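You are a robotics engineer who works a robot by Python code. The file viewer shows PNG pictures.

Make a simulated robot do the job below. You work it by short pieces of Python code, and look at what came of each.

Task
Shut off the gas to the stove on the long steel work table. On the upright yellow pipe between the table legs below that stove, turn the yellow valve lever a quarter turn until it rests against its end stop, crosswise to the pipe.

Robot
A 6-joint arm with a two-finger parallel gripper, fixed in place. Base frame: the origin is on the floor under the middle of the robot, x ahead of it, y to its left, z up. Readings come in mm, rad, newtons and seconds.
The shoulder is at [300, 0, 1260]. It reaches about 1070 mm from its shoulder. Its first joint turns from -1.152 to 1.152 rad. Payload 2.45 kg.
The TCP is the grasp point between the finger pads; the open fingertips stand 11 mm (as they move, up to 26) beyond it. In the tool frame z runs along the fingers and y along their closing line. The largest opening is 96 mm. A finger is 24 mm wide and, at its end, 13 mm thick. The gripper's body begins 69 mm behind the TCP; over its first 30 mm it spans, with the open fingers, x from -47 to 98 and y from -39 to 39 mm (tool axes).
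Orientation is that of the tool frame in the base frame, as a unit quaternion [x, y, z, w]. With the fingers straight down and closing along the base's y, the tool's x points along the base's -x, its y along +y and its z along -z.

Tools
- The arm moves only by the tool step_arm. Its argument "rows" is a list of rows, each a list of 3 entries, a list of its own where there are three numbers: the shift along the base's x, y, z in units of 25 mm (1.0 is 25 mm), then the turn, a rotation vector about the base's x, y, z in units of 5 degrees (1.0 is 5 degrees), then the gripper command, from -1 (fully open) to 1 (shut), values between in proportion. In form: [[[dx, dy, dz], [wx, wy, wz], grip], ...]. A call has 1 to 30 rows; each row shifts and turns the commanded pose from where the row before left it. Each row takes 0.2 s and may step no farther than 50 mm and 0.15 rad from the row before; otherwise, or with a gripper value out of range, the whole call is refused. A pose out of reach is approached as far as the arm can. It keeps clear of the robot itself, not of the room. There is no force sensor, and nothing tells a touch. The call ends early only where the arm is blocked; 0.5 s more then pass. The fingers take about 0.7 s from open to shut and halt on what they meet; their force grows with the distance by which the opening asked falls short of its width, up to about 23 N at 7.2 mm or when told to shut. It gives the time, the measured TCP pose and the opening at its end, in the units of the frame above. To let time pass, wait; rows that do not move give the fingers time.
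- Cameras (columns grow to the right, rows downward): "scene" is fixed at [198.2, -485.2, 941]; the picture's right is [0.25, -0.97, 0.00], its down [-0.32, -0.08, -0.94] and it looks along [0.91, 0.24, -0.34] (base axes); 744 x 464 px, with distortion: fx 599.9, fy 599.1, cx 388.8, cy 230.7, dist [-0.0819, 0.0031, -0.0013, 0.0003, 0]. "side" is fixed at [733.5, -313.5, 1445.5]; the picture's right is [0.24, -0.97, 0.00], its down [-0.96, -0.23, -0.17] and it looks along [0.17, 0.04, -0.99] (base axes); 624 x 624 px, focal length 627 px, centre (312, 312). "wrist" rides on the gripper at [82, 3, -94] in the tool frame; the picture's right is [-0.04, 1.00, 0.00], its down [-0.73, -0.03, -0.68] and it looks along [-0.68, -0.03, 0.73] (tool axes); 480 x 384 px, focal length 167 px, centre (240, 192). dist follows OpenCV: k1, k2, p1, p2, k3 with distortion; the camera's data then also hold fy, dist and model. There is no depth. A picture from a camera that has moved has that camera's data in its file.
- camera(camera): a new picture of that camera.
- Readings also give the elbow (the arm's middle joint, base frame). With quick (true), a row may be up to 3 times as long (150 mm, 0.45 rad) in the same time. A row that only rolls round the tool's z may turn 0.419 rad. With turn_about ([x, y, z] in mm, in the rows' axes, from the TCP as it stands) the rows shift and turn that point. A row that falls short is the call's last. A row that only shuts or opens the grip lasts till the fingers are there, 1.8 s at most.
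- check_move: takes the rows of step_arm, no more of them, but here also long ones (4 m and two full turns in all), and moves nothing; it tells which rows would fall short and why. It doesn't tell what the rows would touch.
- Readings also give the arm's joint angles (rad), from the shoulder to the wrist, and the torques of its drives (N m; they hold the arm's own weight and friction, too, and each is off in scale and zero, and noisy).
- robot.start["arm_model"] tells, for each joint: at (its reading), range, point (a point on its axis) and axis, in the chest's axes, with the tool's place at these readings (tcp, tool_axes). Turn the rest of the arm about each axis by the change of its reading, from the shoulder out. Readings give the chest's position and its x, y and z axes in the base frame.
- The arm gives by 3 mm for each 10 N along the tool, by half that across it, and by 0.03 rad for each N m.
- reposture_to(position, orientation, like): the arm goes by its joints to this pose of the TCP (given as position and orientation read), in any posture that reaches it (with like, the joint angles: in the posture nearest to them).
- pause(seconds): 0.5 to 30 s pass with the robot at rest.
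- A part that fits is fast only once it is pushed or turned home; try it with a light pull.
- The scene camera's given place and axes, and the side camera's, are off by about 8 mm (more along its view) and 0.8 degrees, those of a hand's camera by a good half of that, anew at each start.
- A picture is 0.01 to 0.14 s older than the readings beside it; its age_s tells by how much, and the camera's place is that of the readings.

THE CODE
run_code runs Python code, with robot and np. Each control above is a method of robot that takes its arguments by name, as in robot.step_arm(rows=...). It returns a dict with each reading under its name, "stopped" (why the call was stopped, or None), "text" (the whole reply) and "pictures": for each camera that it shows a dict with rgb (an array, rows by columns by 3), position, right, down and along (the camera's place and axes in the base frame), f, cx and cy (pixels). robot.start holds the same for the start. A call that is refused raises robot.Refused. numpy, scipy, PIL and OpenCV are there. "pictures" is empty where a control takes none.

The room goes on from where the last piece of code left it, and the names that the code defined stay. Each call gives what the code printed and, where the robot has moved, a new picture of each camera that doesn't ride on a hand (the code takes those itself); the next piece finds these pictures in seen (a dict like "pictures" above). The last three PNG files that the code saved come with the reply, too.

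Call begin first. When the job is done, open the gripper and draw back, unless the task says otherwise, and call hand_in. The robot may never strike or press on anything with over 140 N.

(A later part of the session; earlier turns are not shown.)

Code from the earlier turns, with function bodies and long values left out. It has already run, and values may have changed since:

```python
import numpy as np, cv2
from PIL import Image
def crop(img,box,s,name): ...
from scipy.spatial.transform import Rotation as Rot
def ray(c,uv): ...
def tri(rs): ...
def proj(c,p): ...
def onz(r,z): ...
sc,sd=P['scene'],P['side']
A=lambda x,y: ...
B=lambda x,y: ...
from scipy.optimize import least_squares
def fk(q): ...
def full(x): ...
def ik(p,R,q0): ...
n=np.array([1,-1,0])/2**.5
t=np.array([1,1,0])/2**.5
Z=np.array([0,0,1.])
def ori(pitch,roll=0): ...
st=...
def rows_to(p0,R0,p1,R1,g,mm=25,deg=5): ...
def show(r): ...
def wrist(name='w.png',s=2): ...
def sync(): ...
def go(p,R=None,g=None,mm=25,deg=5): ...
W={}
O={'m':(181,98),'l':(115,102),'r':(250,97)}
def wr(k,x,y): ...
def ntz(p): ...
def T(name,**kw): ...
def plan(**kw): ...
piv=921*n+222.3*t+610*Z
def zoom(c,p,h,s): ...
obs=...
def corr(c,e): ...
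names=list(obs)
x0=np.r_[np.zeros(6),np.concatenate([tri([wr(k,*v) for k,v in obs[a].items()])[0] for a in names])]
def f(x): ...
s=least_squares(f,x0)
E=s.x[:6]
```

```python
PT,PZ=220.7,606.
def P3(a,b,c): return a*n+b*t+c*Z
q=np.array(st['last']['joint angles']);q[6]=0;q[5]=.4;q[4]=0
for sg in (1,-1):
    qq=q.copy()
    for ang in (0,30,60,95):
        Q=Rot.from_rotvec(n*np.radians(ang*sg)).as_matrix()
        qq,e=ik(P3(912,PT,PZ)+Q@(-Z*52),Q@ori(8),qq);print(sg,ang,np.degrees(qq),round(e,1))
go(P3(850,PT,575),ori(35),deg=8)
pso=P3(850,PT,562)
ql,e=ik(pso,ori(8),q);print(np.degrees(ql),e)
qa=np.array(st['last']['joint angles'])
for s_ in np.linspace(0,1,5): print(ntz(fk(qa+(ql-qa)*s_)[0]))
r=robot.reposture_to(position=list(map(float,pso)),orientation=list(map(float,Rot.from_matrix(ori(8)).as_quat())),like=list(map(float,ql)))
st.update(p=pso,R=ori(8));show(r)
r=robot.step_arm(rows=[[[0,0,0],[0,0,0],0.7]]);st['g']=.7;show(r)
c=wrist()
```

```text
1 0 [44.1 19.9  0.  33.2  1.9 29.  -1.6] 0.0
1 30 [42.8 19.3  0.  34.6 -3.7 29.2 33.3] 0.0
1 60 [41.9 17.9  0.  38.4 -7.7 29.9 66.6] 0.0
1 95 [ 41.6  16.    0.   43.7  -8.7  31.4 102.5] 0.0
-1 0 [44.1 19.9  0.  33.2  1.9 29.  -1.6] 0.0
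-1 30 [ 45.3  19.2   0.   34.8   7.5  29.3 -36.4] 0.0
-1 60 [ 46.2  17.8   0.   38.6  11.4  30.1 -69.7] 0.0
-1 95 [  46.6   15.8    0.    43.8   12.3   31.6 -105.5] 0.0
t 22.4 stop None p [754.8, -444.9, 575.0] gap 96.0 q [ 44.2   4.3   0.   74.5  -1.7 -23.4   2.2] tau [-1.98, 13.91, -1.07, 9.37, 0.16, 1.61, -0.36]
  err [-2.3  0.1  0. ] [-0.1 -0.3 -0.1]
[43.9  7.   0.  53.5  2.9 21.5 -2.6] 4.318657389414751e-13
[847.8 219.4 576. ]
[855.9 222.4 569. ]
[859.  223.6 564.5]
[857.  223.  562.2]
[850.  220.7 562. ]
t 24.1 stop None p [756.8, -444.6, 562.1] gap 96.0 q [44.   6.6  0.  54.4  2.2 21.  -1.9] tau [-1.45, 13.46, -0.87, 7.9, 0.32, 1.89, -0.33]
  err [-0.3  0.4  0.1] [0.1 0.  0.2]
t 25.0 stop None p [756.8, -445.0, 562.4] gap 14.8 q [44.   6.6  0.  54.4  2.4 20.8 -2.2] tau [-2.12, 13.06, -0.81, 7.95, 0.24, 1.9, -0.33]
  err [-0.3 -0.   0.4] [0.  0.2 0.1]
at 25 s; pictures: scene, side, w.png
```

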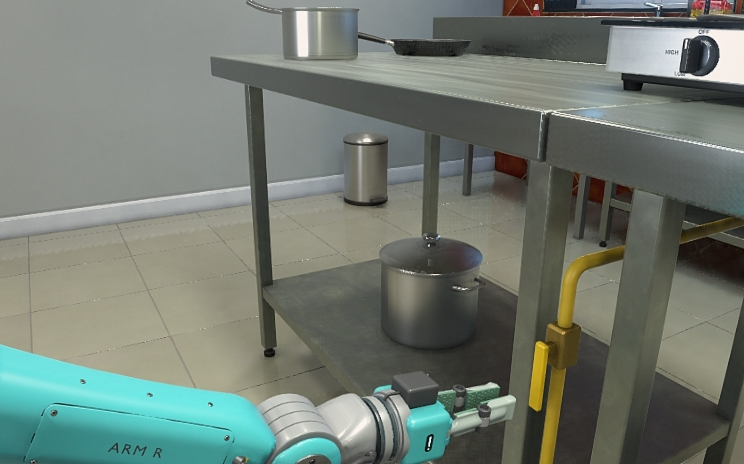

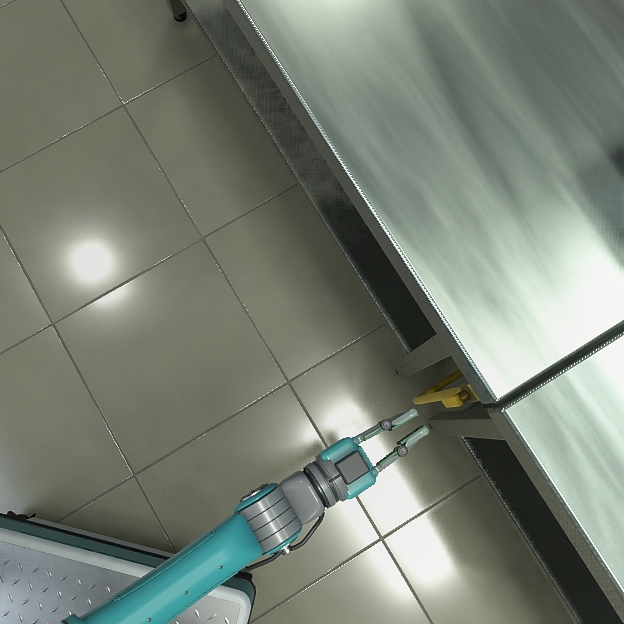

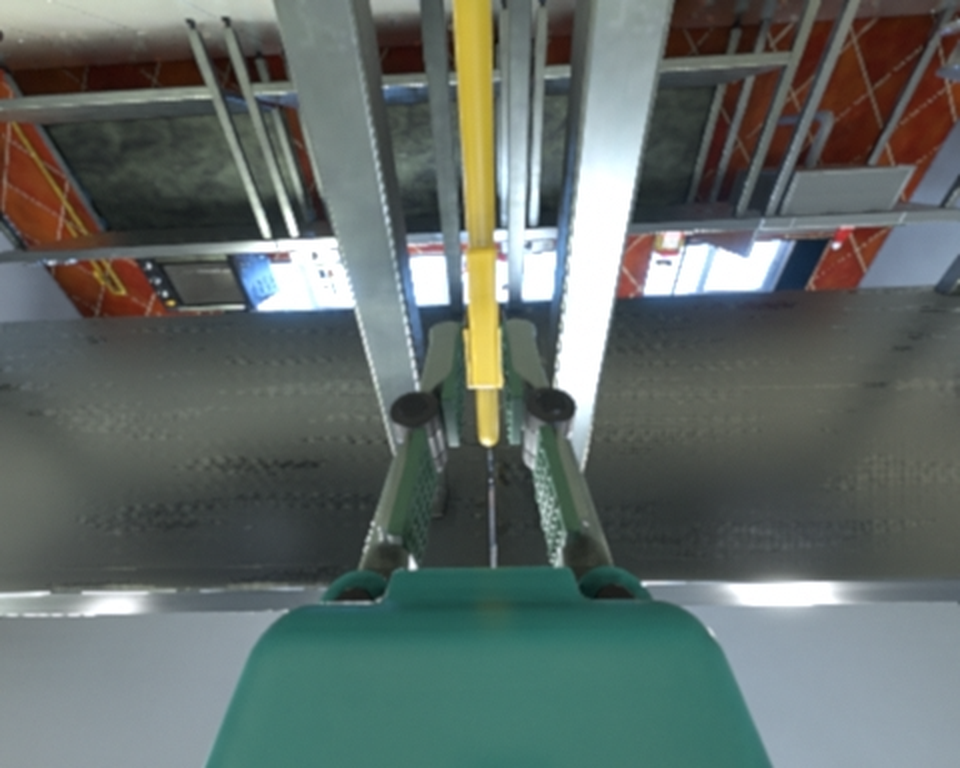

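```python
def pose():
    r=st['last'];return np.array(r['position']),Rot.from_quat(r['orientation']).as_matrix()
pm,Rm=pose();cc=corr(c,E)
for uv in ((459,322),(506,320)):
    o,d=ray(cc,np.array(uv)/2);o=Rm.T@(o-pm);d=Rm.T@d
    print(o+d*(11-o[0])/d[0])
for uv in ((416,412),(429,428)): print('side tip',ntz(onz(ray(sd,uv),558)))
print('side lever front at 558', ntz(onz(ray(sd,B(415,497)),558)))
r=robot.step_arm(rows=[[[0,0,0],[0,0,0],0.17]]);st['g']=.17
go(P3(885,PT,557),mm=12)
c=wrist()
```

```text
[ 11.  -10.4  26.1]
[11.   9.  26.1]
side tip [871.3 232.6 558. ]
side tip [874.7 204.7 558. ]
side lever front at 558 [917.8 219.1 558. ]
t 26.8 stop None p [781.6, -470.1, 556.6] gap 39.4 q [44.1 13.1  0.  44.6  1.7 24.2 -1.6] tau [-1.51, 15.31, -0.68, 7.31, 0.33, 1.9, -0.36]
  err [-0.2 -0.4 -0.4] [0.  0.2 0.2]
at 27 s; pictures: scene, side, w.png
```

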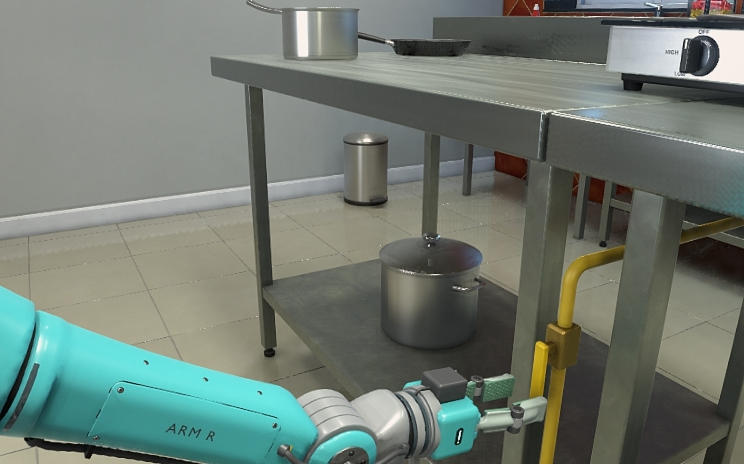

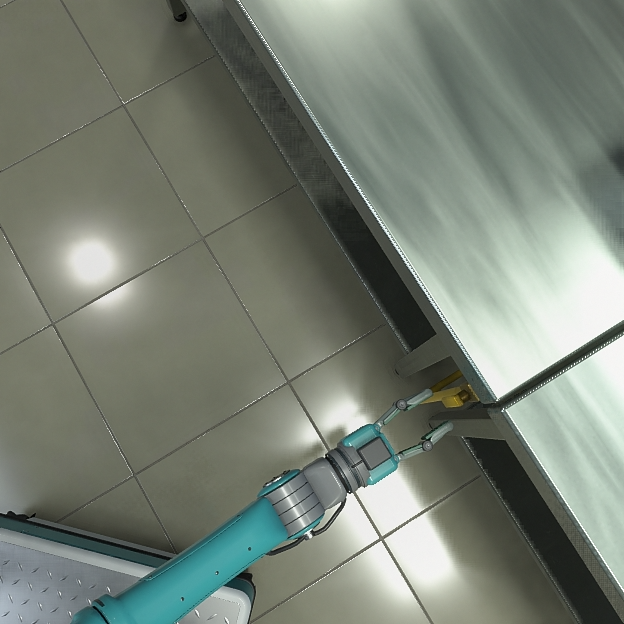

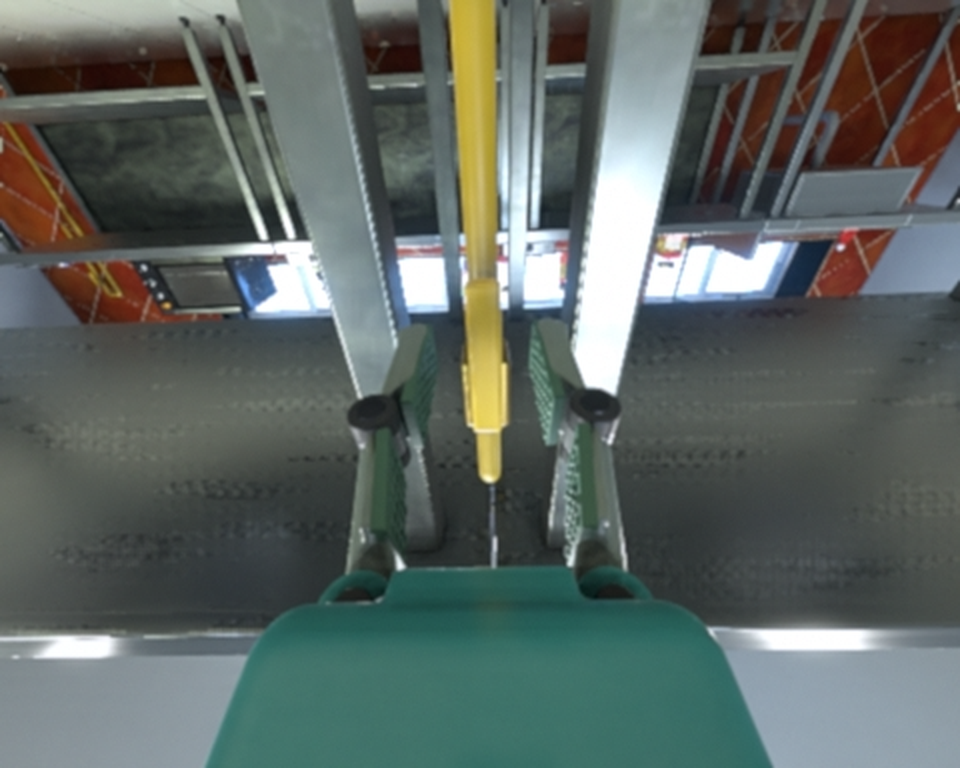

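```python
go(P3(911,PT,555),mm=7)
c0=wrist('w0.png')
r=robot.step_arm(rows=[[[0,0,0],[0,0,0],0.55]]);show(r)
r=robot.step_arm(rows=[[[0,0,0],[0,0,0],1]]);st['g']=1;show(r)
c=wrist()
def scz(name='a.png'):
    c=robot.camera(camera='scene')['pictures']['scene'];crop(c['rgb'],(460,290,640,464),5,name);return c
scz();
```

```text
t 28.1 stop None p [800.6, -488.0, 555.4] gap 39.4 q [44.1 18.8  0.  35.6  1.5 27.5 -1.3] tau [-1.1, 17.23, -0.82, 6.5, 0.16, 1.91, -0.29]
  err [0.4 0.1 0.4] [0.  0.2 0.1]
t 28.8 stop None p [800.3, -487.8, 555.0] gap 21.4 q [44.2 18.9  0.  35.2  1.3 28.  -0.7] tau [-1.81, 16.57, -0.85, 7.12, 0.26, 1.78, -0.29]
  err [0.1 0.3 0. ] [ 0.2 -0.1  0.2]
t 29.6 stop None p [800.8, -487.6, 555.6] gap 16.1 q [44.1 18.8  0.  35.4  1.3 27.8 -0.8] tau [-0.6, 16.61, -0.56, 6.13, 0.56, 1.49, -0.35]
  err [0.6 0.5 0.6] [ 0.1 -0.1  0.3]
at 30 s; pictures: scene, side, w0.png, w.png, a.png
```

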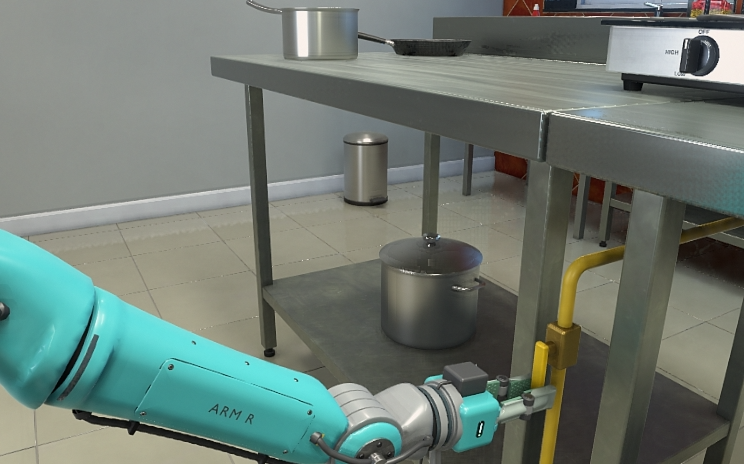

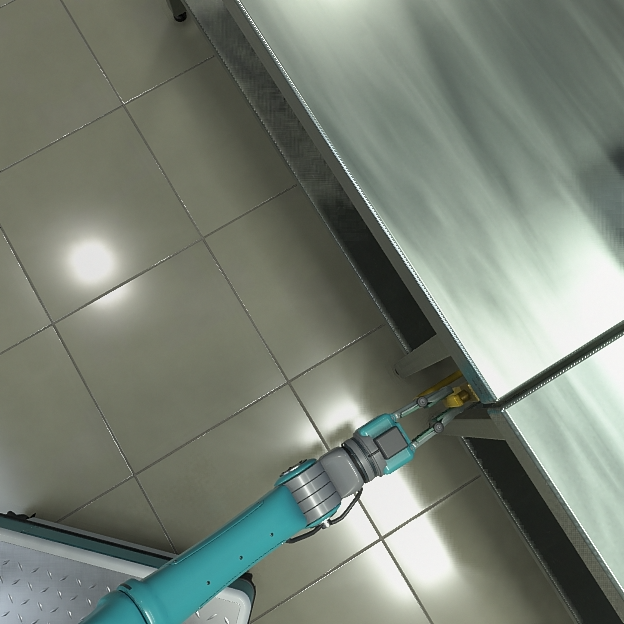

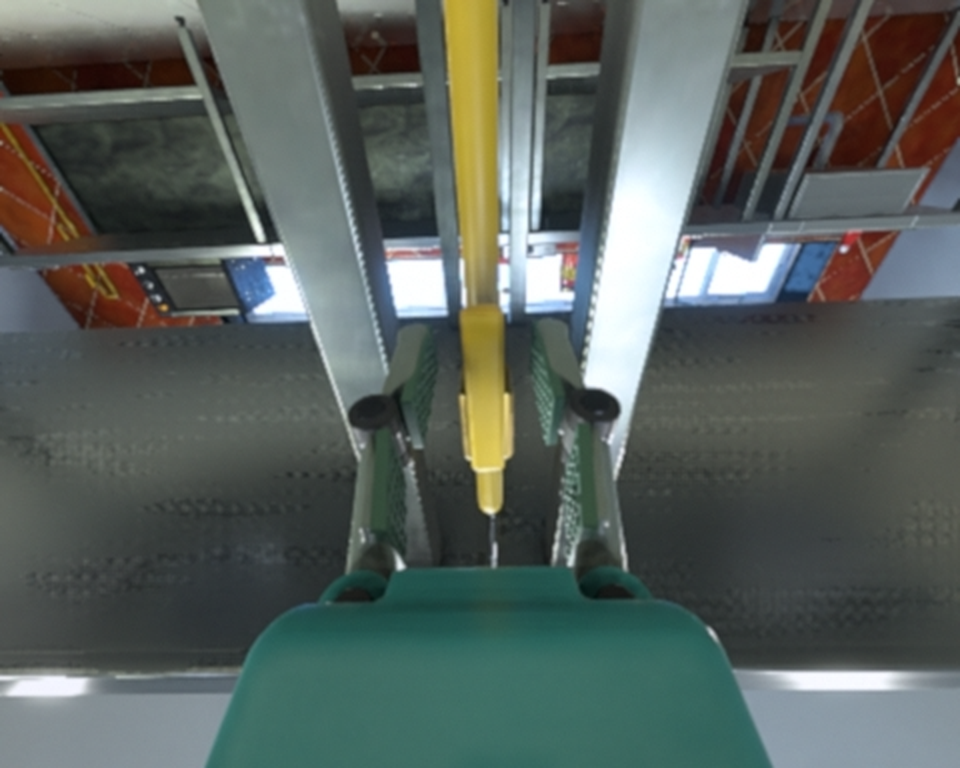

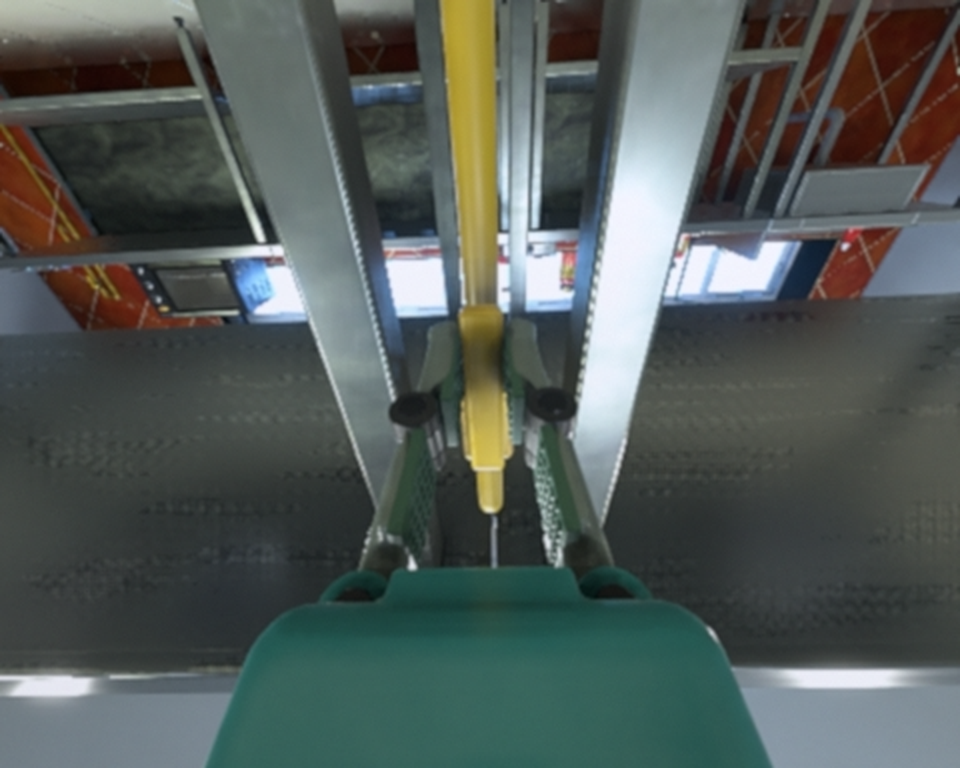

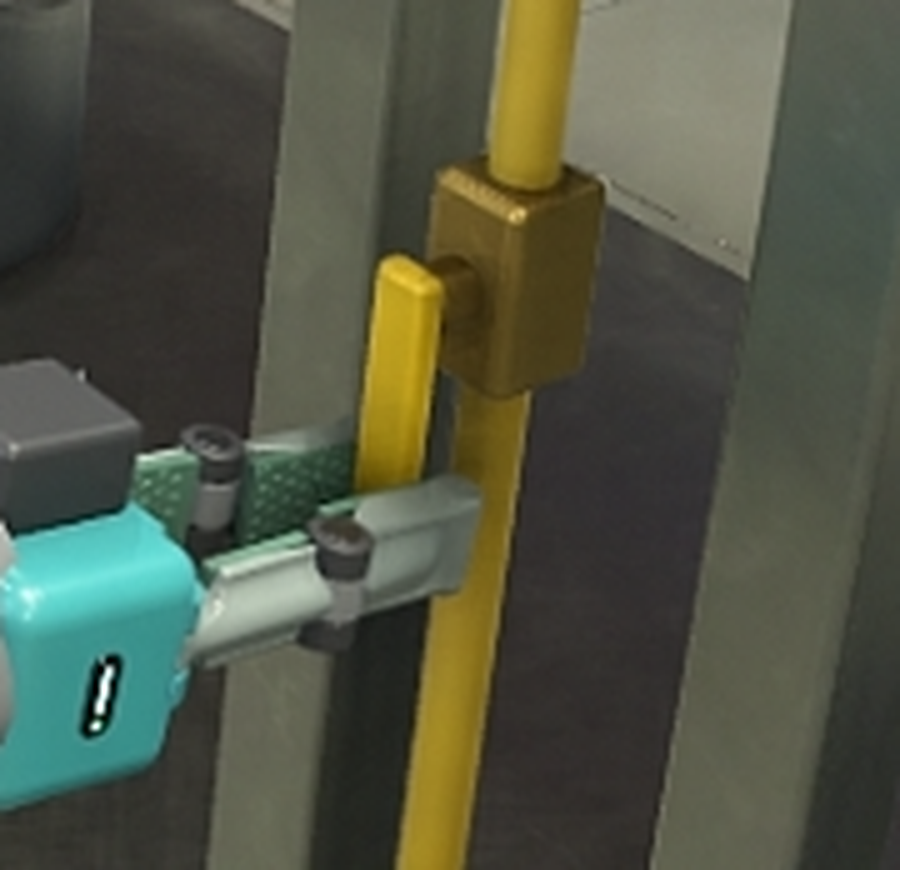

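```python
PIV=P3(911,PT,PZ);G0=P3(911,PT,555);ang=0.
def arcpose(a):
    Q=Rot.from_rotvec(n*np.radians(a)).as_matrix();return PIV+Q@(G0-PIV),Q@ori(8)
def turn(a1,step=1.5):
    global ang
    N=int(np.ceil(abs(a1-ang)/step));rows=[];p,R=st['p'],st['R']
    for a in np.linspace(ang,a1,N+1)[1:]:
        p2,R2=arcpose(a);rows+=rows_to(p,R,p2,R2,st['g']);p,R=p2,R2
    ck=robot.check_move(rows=rows)['text']
    assert 'every row is in reach' in ck,ck
    r=robot.step_arm(rows=rows);st.update(p=p,R=R);ang=a1;show(r)
    pm,Rm=pose();d=pm-PIV
    print('  cmd',a1,'pos angle %.1f'%np.degrees(np.arctan2(d@t,-d[2])),'r %.1f'%np.hypot(d@t,d[2]),'n %.1f'%(pm@n),'roll %.1f'%np.degrees(np.arctan2(Rm[2,1],Rm[:,1]@t)),'err tool',Rm.T@(pm-p))
    if r['stopped']: print(r['text']);raise Exception('stopped')
turn(2.5,1);turn(5,1)
c=wrist();scz();
```

```text
t 30.5 stop None p [801.8, -487.6, 555.0] gap 16.1 q [44.1 18.9  0.  35.2  0.9 28.   1.3] tau [1.65, 15.33, -0.85, 5.89, 0.67, 1.6, 0.02]
  err [-0.  -1.1 -0. ] [-0.4  0.4  0.2]
  cmd 2.5 pos angle 1.7 r 51.0 n 911.7 roll 2.0 err tool [-0.1 -0.8  0.7]
t 31.5 stop None p [802.7, -485.4, 554.8] gap 16.1 q [43.8 19.   0.  35.   1.3 28.3  3.6] tau [-1.24, 15.74, -0.51, 4.9, 0.63, 1.34, -0.12]
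  err [-0.7 -0.4 -0.4] [-0.4  0.3 -0.3]
  cmd 5 pos angle 4.1 r 51.3 n 910.8 roll 4.5 err tool [ 0.4 -0.8 -0.1]
at 31 s; pictures: scene, side, w.png, a.png
```

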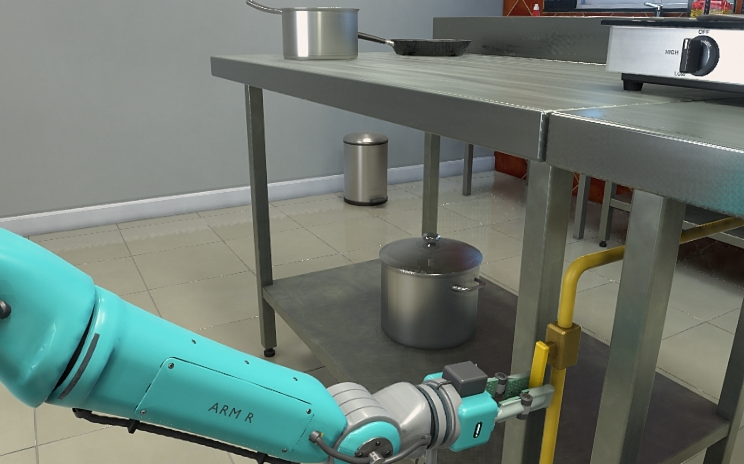

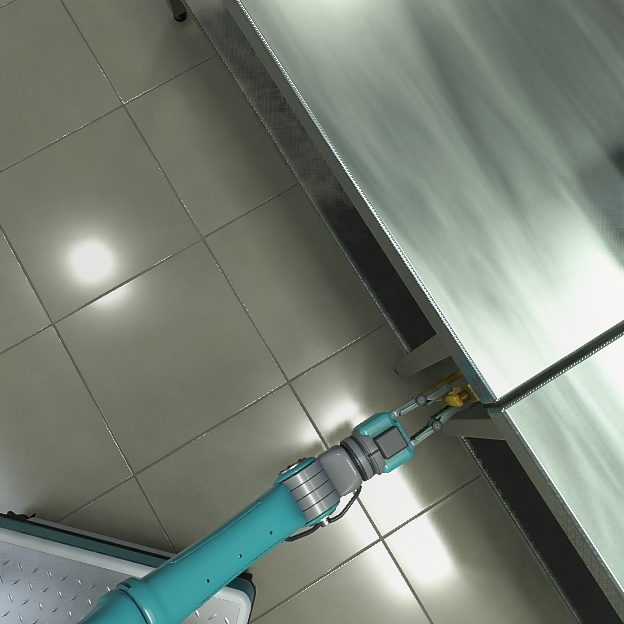

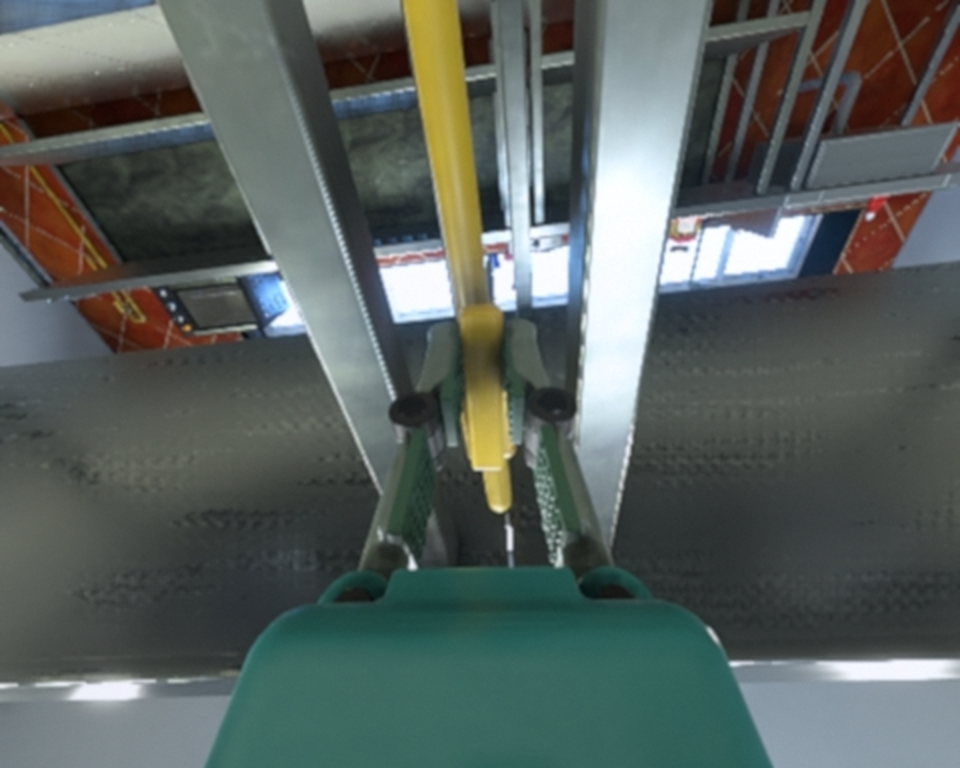

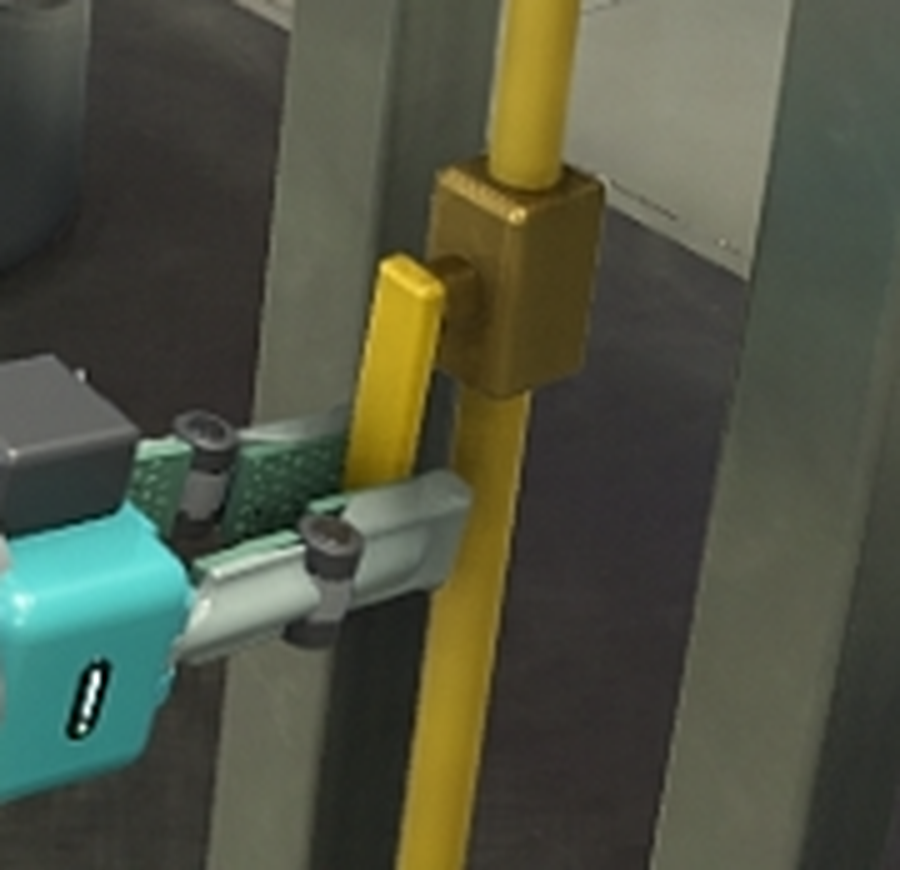

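```python
def chk():
    pm,Rm=pose();assert np.linalg.norm(pm-st['p'])<3.5 and st['last']['finger_gap']<18,'load'
for a in (10,20,32,45):
    turn(a,2);chk()
c=wrist();scz();
```

```text
t 32.3 stop None p [806.1, -482.3, 555.6] gap 16.1 q [43.7 18.7  0.  35.6 -0.3 27.7  9.6] tau [-1.66, 15.39, -0.49, 6.83, 0.46, 2.13, -0.03]
  err [-0.4 -0.4 -0.2] [-0.5  0.6  0.1]
  cmd 10 pos angle 9.3 r 51.1 n 911.0 roll 9.3 err tool [ 0.1 -0.6  0. ]
t 33.6 stop None p [812.7, -476.2, 557.2] gap 16.1 q [43.3 18.6  0.  36.  -2.4 27.8 21.6] tau [-0.38, 15.66, -0.84, 5.71, 0.48, 1.78, 0.06]
  err [ 0.1 -0.4 -0.9] [-0.4  0.5  0.2]
  cmd 20 pos angle 19.5 r 51.8 n 911.4 roll 19.4 err tool [ 0.7 -0.5  0.5]
t 35.1 stop None p [818.8, -469.7, 562.5] gap 16.1 q [42.8 18.4  0.  36.6 -4.  28.3 35.3] tau [-5.13, 16.77, -0.59, 6.49, 0.2, 1.4, -0.03]
  err [-0.5 -0.7 -0.2] [-0.3  0.3 -0.2]
  cmd 32 pos angle 31.0 r 50.8 n 911.1 roll 31.6 err tool [-0.3 -0.9  0.1]
t 36.8 stop None p [824.7, -462.8, 568.8] gap 16.1 q [42.3 17.8  0.  38.1 -5.7 28.5 49.4] tau [-4.93, 16.66, -0.98, 7.49, 0.19, 1.78, -0.11]
  err [-1.  -0.2 -1.1] [-0.4  0.6 -0.2]
  cmd 45 pos angle 43.4 r 51.2 n 910.4 roll 44.3 err tool [ 0.3 -1.4 -0.6]
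at 37 s; pictures: scene, side, w.png, a.png
```

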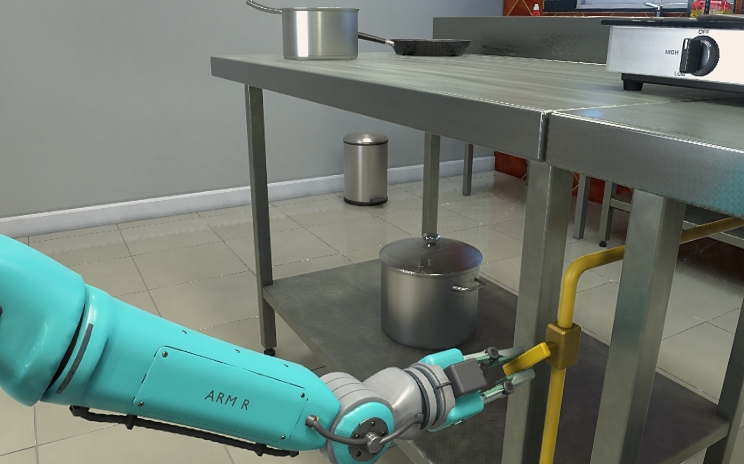

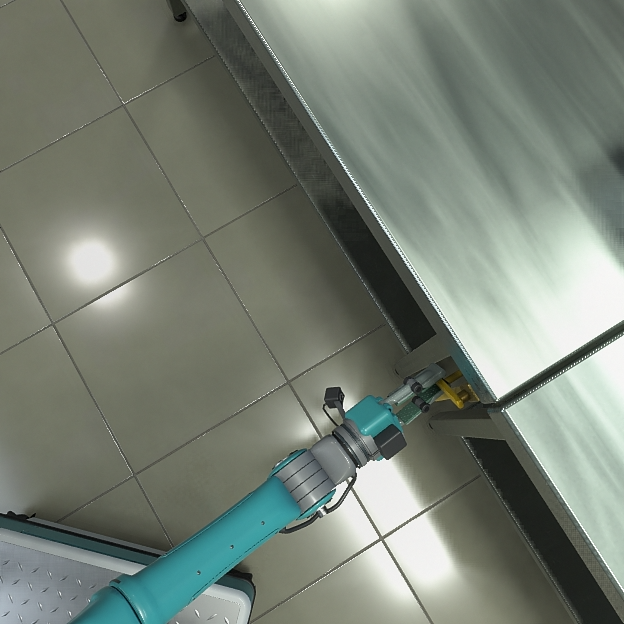

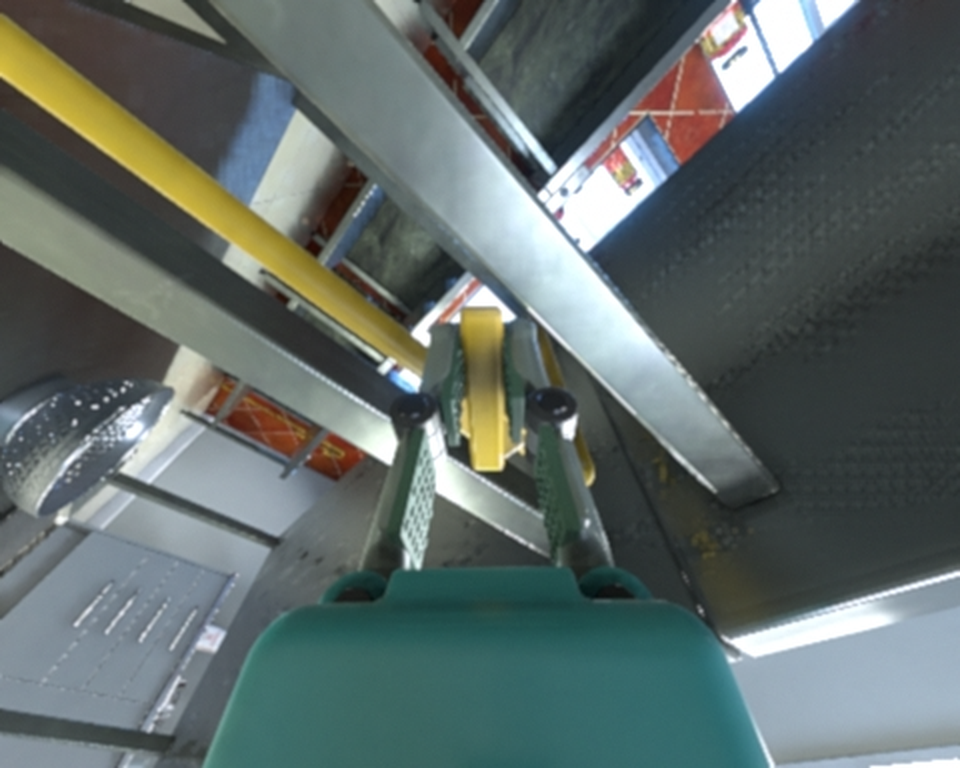

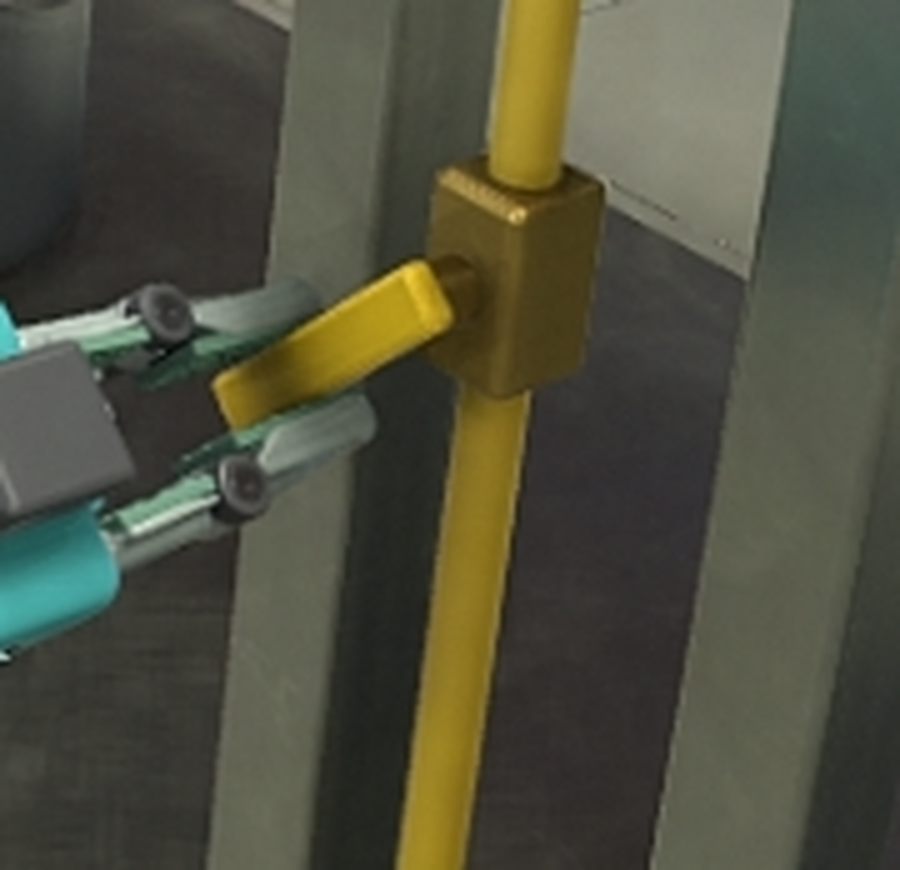

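```python
for a in (58,70,80,87):
    turn(a,2);chk()
c=wrist();S={87:scz()}
```

```text
t 38.5 stop None p [829.6, -458.6, 576.9] gap 16.1 q [42.1 17.3  0.  39.4 -8.1 29.4 64.5] tau [-0.23, 15.82, -1.04, 7.31, 0.49, 2.23, 0.01]
  err [-1.2 -1.1 -2.1] [-0.5  0.4  0. ]
  cmd 58 pos angle 55.1 r 50.8 n 910.9 roll 57.4 err tool [-0.2 -2.6 -0.1]
t 40.0 stop None p [834.3, -456.2, 587.7] gap 16.1 q [41.9 16.7  0.  41.1 -8.7 29.6 76.8] tau [-1.78, 17.31, -0.85, 8.25, 0.52, 2.81, -0.19]
  err [ 0.2 -2.  -0.9] [-0.5  0.6 -0.1]
  cmd 70 pos angle 68.6 r 50.1 n 912.5 roll 69.2 err tool [-1.1 -1.2  1.4]
t 41.2 stop None p [835.5, -452.7, 596.0] gap 16.1 q [41.7 16.1  0.  42.6 -8.9 30.  87.3] tau [-3.36, 18.18, -0.69, 8.92, 0.32, 2.35, -0.15]
  err [-0.2 -0.1 -1.1] [-0.3  0.4 -0.1]
  cmd 80 pos angle 78.7 r 51.0 n 910.9 roll 79.5 err tool [-0.  -1.2 -0.1]
t 42.3 stop None p [835.0, -453.0, 602.3] gap 16.1 q [41.7 15.7  0.  43.8 -9.  30.1 94.7] tau [-5.49, 17.1, -0.62, 8.24, 0.13, 2.81, -0.14]
  err [-1.2 -0.9 -1. ] [ 0.1  0.4 -0.2]
  cmd 87 pos angle 85.7 r 49.6 n 910.8 roll 86.8 err tool [-1.4 -1.1 -0.4]
at 42 s; pictures: scene, side, w.png, a.png
```

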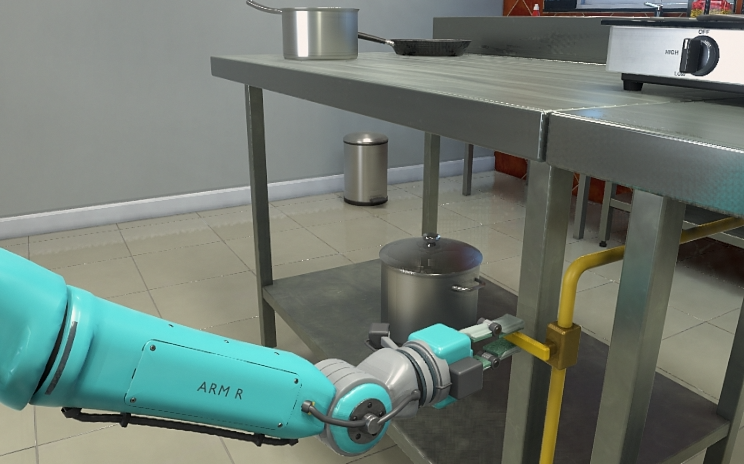

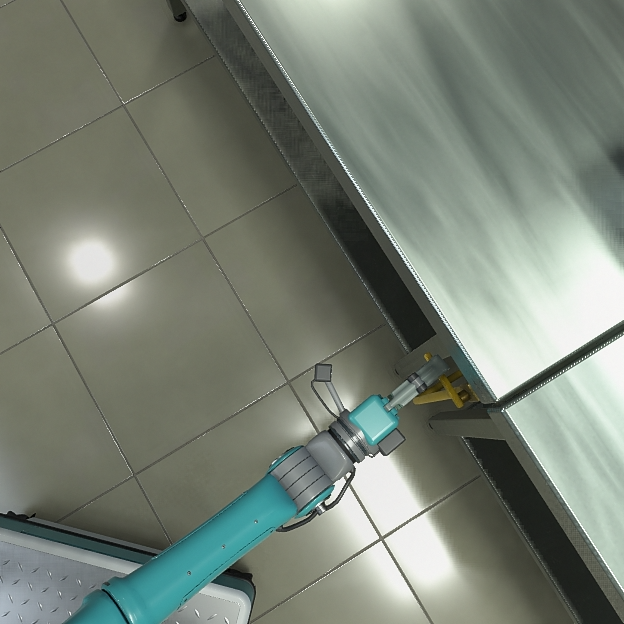

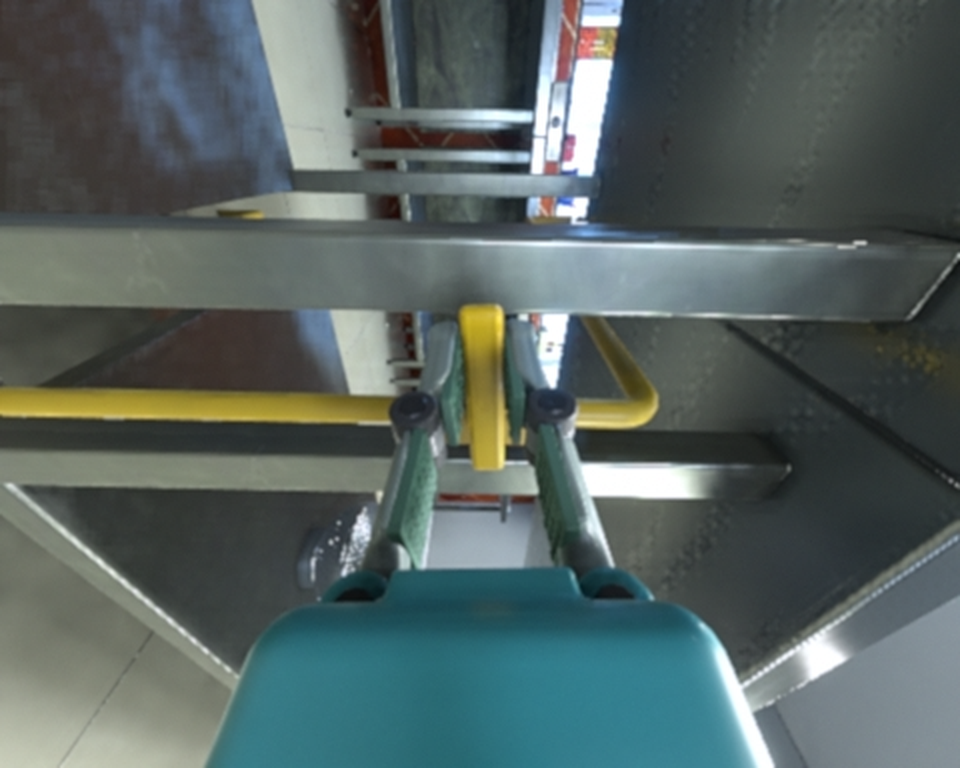

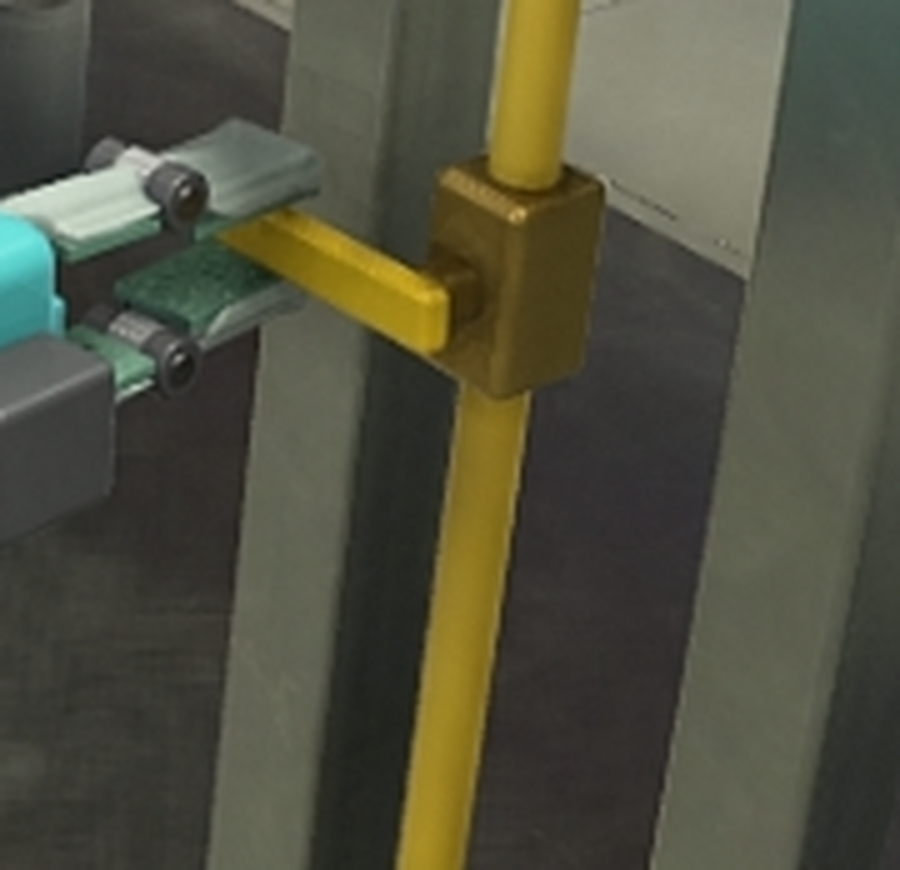

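```python
for a in (89,90.5,92,93.5,95):
    turn(a,1);S[a]=robot.camera(camera='scene')['pictures']['scene']
    pm,Rm=pose()
    if abs((Rm.T@(pm-st['p']))[1])>3.5 or st['last']['finger_gap']>17: break
c=wrist();scz();
```

```text
t 43.1 stop None p [836.4, -452.2, 603.9] gap 16.1 q [41.7 15.7  0.  43.8 -9.3 30.6 96.7] tau [-5.19, 17.27, -0.82, 7.75, 0.25, 2.46, -0.11]
  err [ 0.1 -0.1 -1.2] [-0.2  0.3 -0.1]
  cmd 89 pos angle 87.6 r 51.0 n 911.2 roll 88.7 err tool [-0.  -1.2  0.2]
t 43.7 stop None p [836.1, -453.7, 604.6] gap 16.1 q [41.7 15.6  0.  44.1 -9.1 30.5 98. ] tau [-2.59, 17.19, -1.03, 9.12, 0.65, 2.9, -0.26]
  err [-0.2 -1.6 -1.8] [-0.1  0.3 -0.1]
  cmd 90.5 pos angle 88.4 r 49.7 n 912.0 roll 90.2 err tool [-1.4 -1.8  0.8]
t 44.2 stop None p [836.1, -453.6, 604.7] gap 16.1 q [41.6 15.4  0.  44.6 -8.7 30.  98.1] tau [-3.07, 18.38, -0.45, 10.52, 0.88, 3.88, 0.4]
  err [-0.2 -1.5 -3.1] [-0.8  1.5 -0.3]
  cmd 92 pos angle 88.5 r 49.8 n 912.0 roll 90.3 err tool [-1.3 -3.1  0.8]
t 44.9 stop None p [835.9, -453.8, 604.7] gap 17.1 q [ 41.7  15.4   0.   44.6  -9.2  30.1 100. ] tau [-2.48, 19.77, -0.66, 13.14, 0.91, 4.73, 0.49]
  err [-0.3 -1.7 -4.4] [-0.6  1.7 -0.1]
  cmd 93.5 pos angle 88.5 r 49.5 n 912.0 roll 91.9 err tool [-1.7 -4.4  0.8]
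at 45 s; pictures: scene, side, w.png, a.png
```

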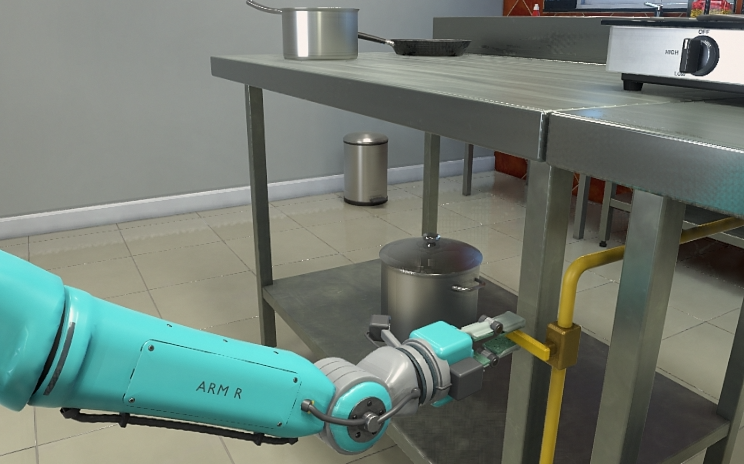

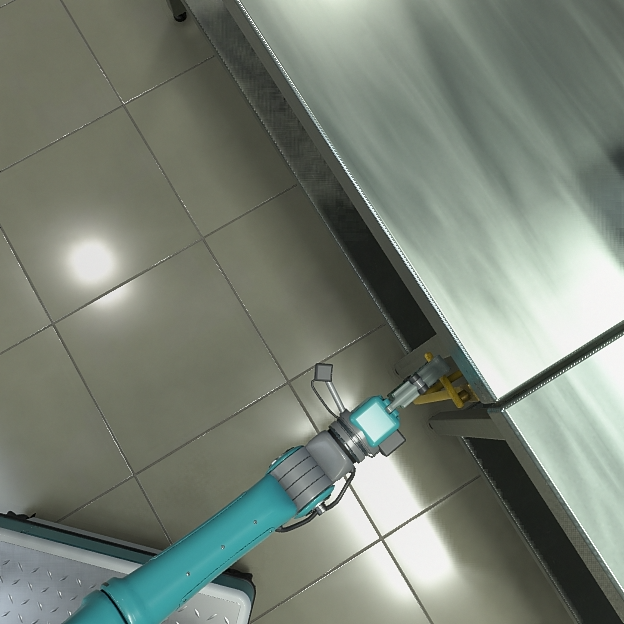

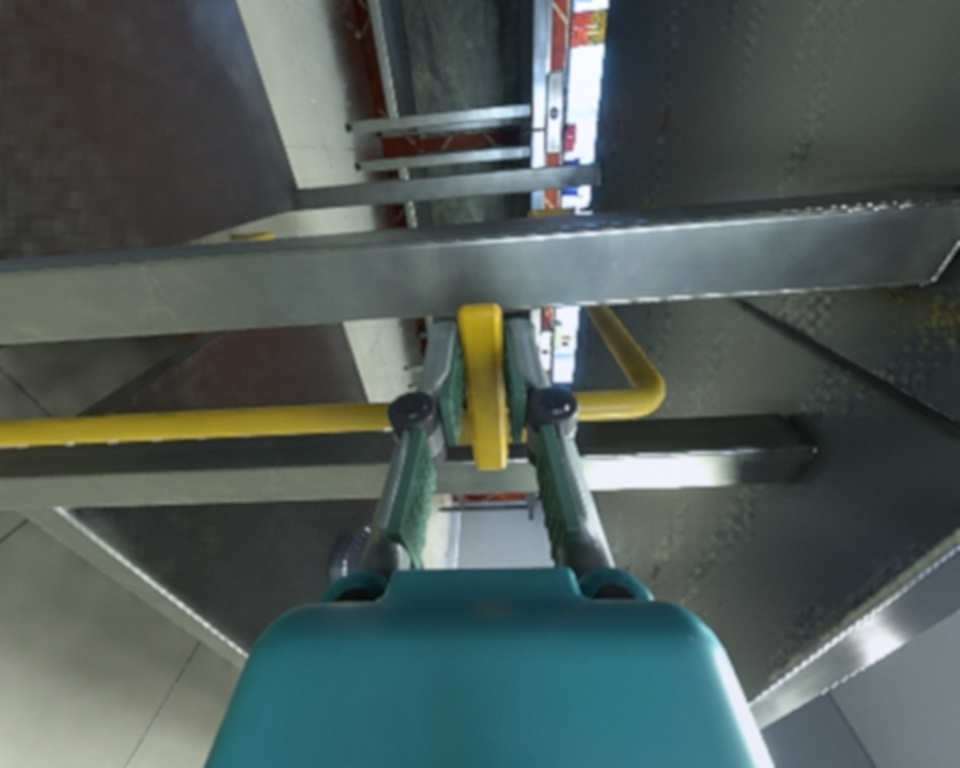

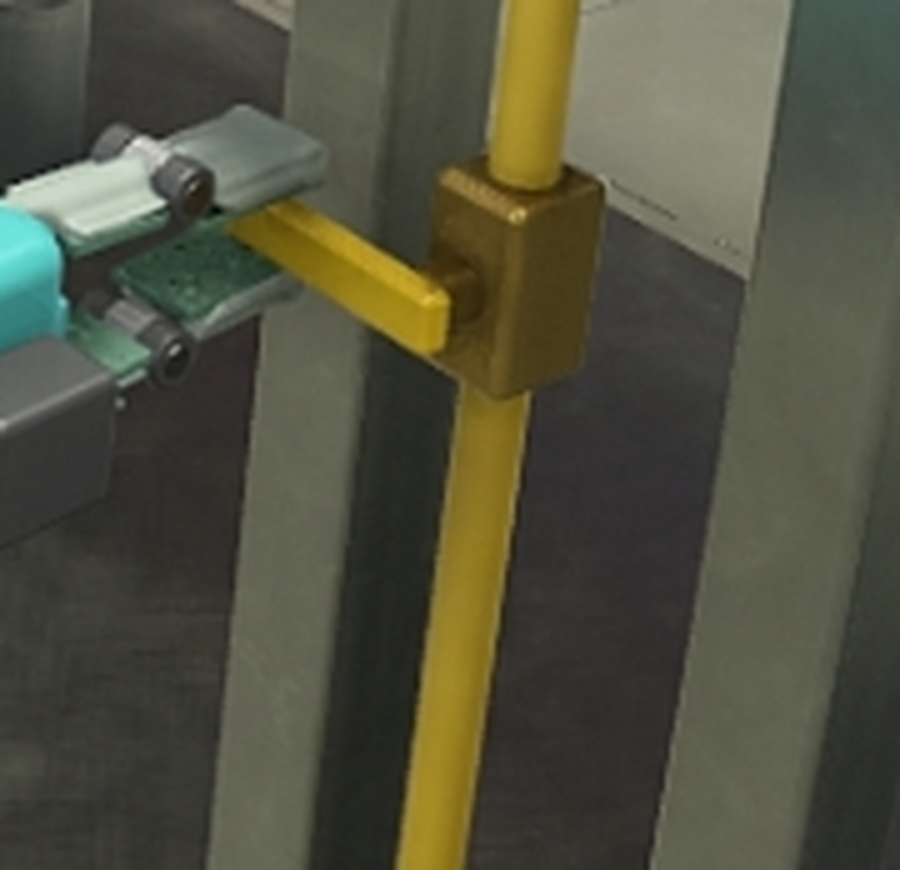

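```python
turn(92,1.5)
r=robot.step_arm(rows=[[[0,0,0],[0,0,0],-0.05]]);st['g']=-.05;show(r)
go(st['p']-n*65,mm=10)
r=robot.step_arm(rows=[[[0,0,0],[0,0,0],-1]]);st['g']=-1;show(r)
go(st['p']-n*25,mm=10)
robot.pause(seconds=2)
cf=wrist();S['end']=scz()
cc=corr(cf,E)
im,o=zoom(cc,P3(920,PT+30,PZ),55,8);im=np.array(im)
for a,b in ((-9,-7),(-9,7),(75,-7),(75,7)):
    u,v=(proj(cc,P3(919.5,PT+a,PZ+b))-o)*8;cv2.circle(im,(int(u),int(v)),4,(255,0,0),-1)
Image.fromarray(im).save('z.png')
```

```text
t 45.5 stop None p [836.0, -453.7, 604.7] gap 16.2 q [41.7 15.4  0.  44.5 -9.  30.1 99.1] tau [-2.32, 18.33, -0.56, 10.59, 0.77, 3.91, 0.2]
  err [-0.3 -1.6 -3.1] [-0.2  0.9 -0.3]
  cmd 92 pos angle 88.5 r 49.6 n 912.0 roll 91.2 err tool [-1.5 -3.   0.8]
t 46.3 stop None p [835.2, -452.1, 607.6] gap 50.2 q [41.6 15.3  0.  44.8 -8.9 30.4 99.7] tau [-1.86, 16.72, -0.53, 7.0, 0.41, 1.94, -0.26]
  err [-1.1 -0.  -0.2] [ 0.1  0.3 -0.2]
t 48.2 stop None p [788.8, -406.9, 608.2] gap 50.7 q [ 41.2   4.7   0.   59.3  -9.1  26.5 100.2] tau [-1.25, 13.15, -0.64, 7.65, 0.38, 1.97, -0.31]
  err [-1.5 -0.8  0.4] [ 0.1  0.3 -0.2]
t 49.1 stop None p [788.8, -406.8, 608.4] gap 96.0 q [41.2  4.7  0.  59.2 -9.  26.7 99.9] tau [-1.66, 13.02, -1.03, 7.96, 0.31, 1.83, -0.36]
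  err [-1.5 -0.7  0.6] [-0.2  0.2 -0.3]
t 50.2 stop None p [770.9, -387.8, 607.1] gap 96.0 q [40.9  1.1  0.  63.3 -8.5 26.  99.5] tau [-0.7, 11.4, -0.68, 8.57, 0.32, 1.79, -0.28]
  err [-1.7  0.6 -0.7] [-0.2  0.1 -0.2]
at 52 s; pictures: scene, side, w.png, a.png, z.png
```

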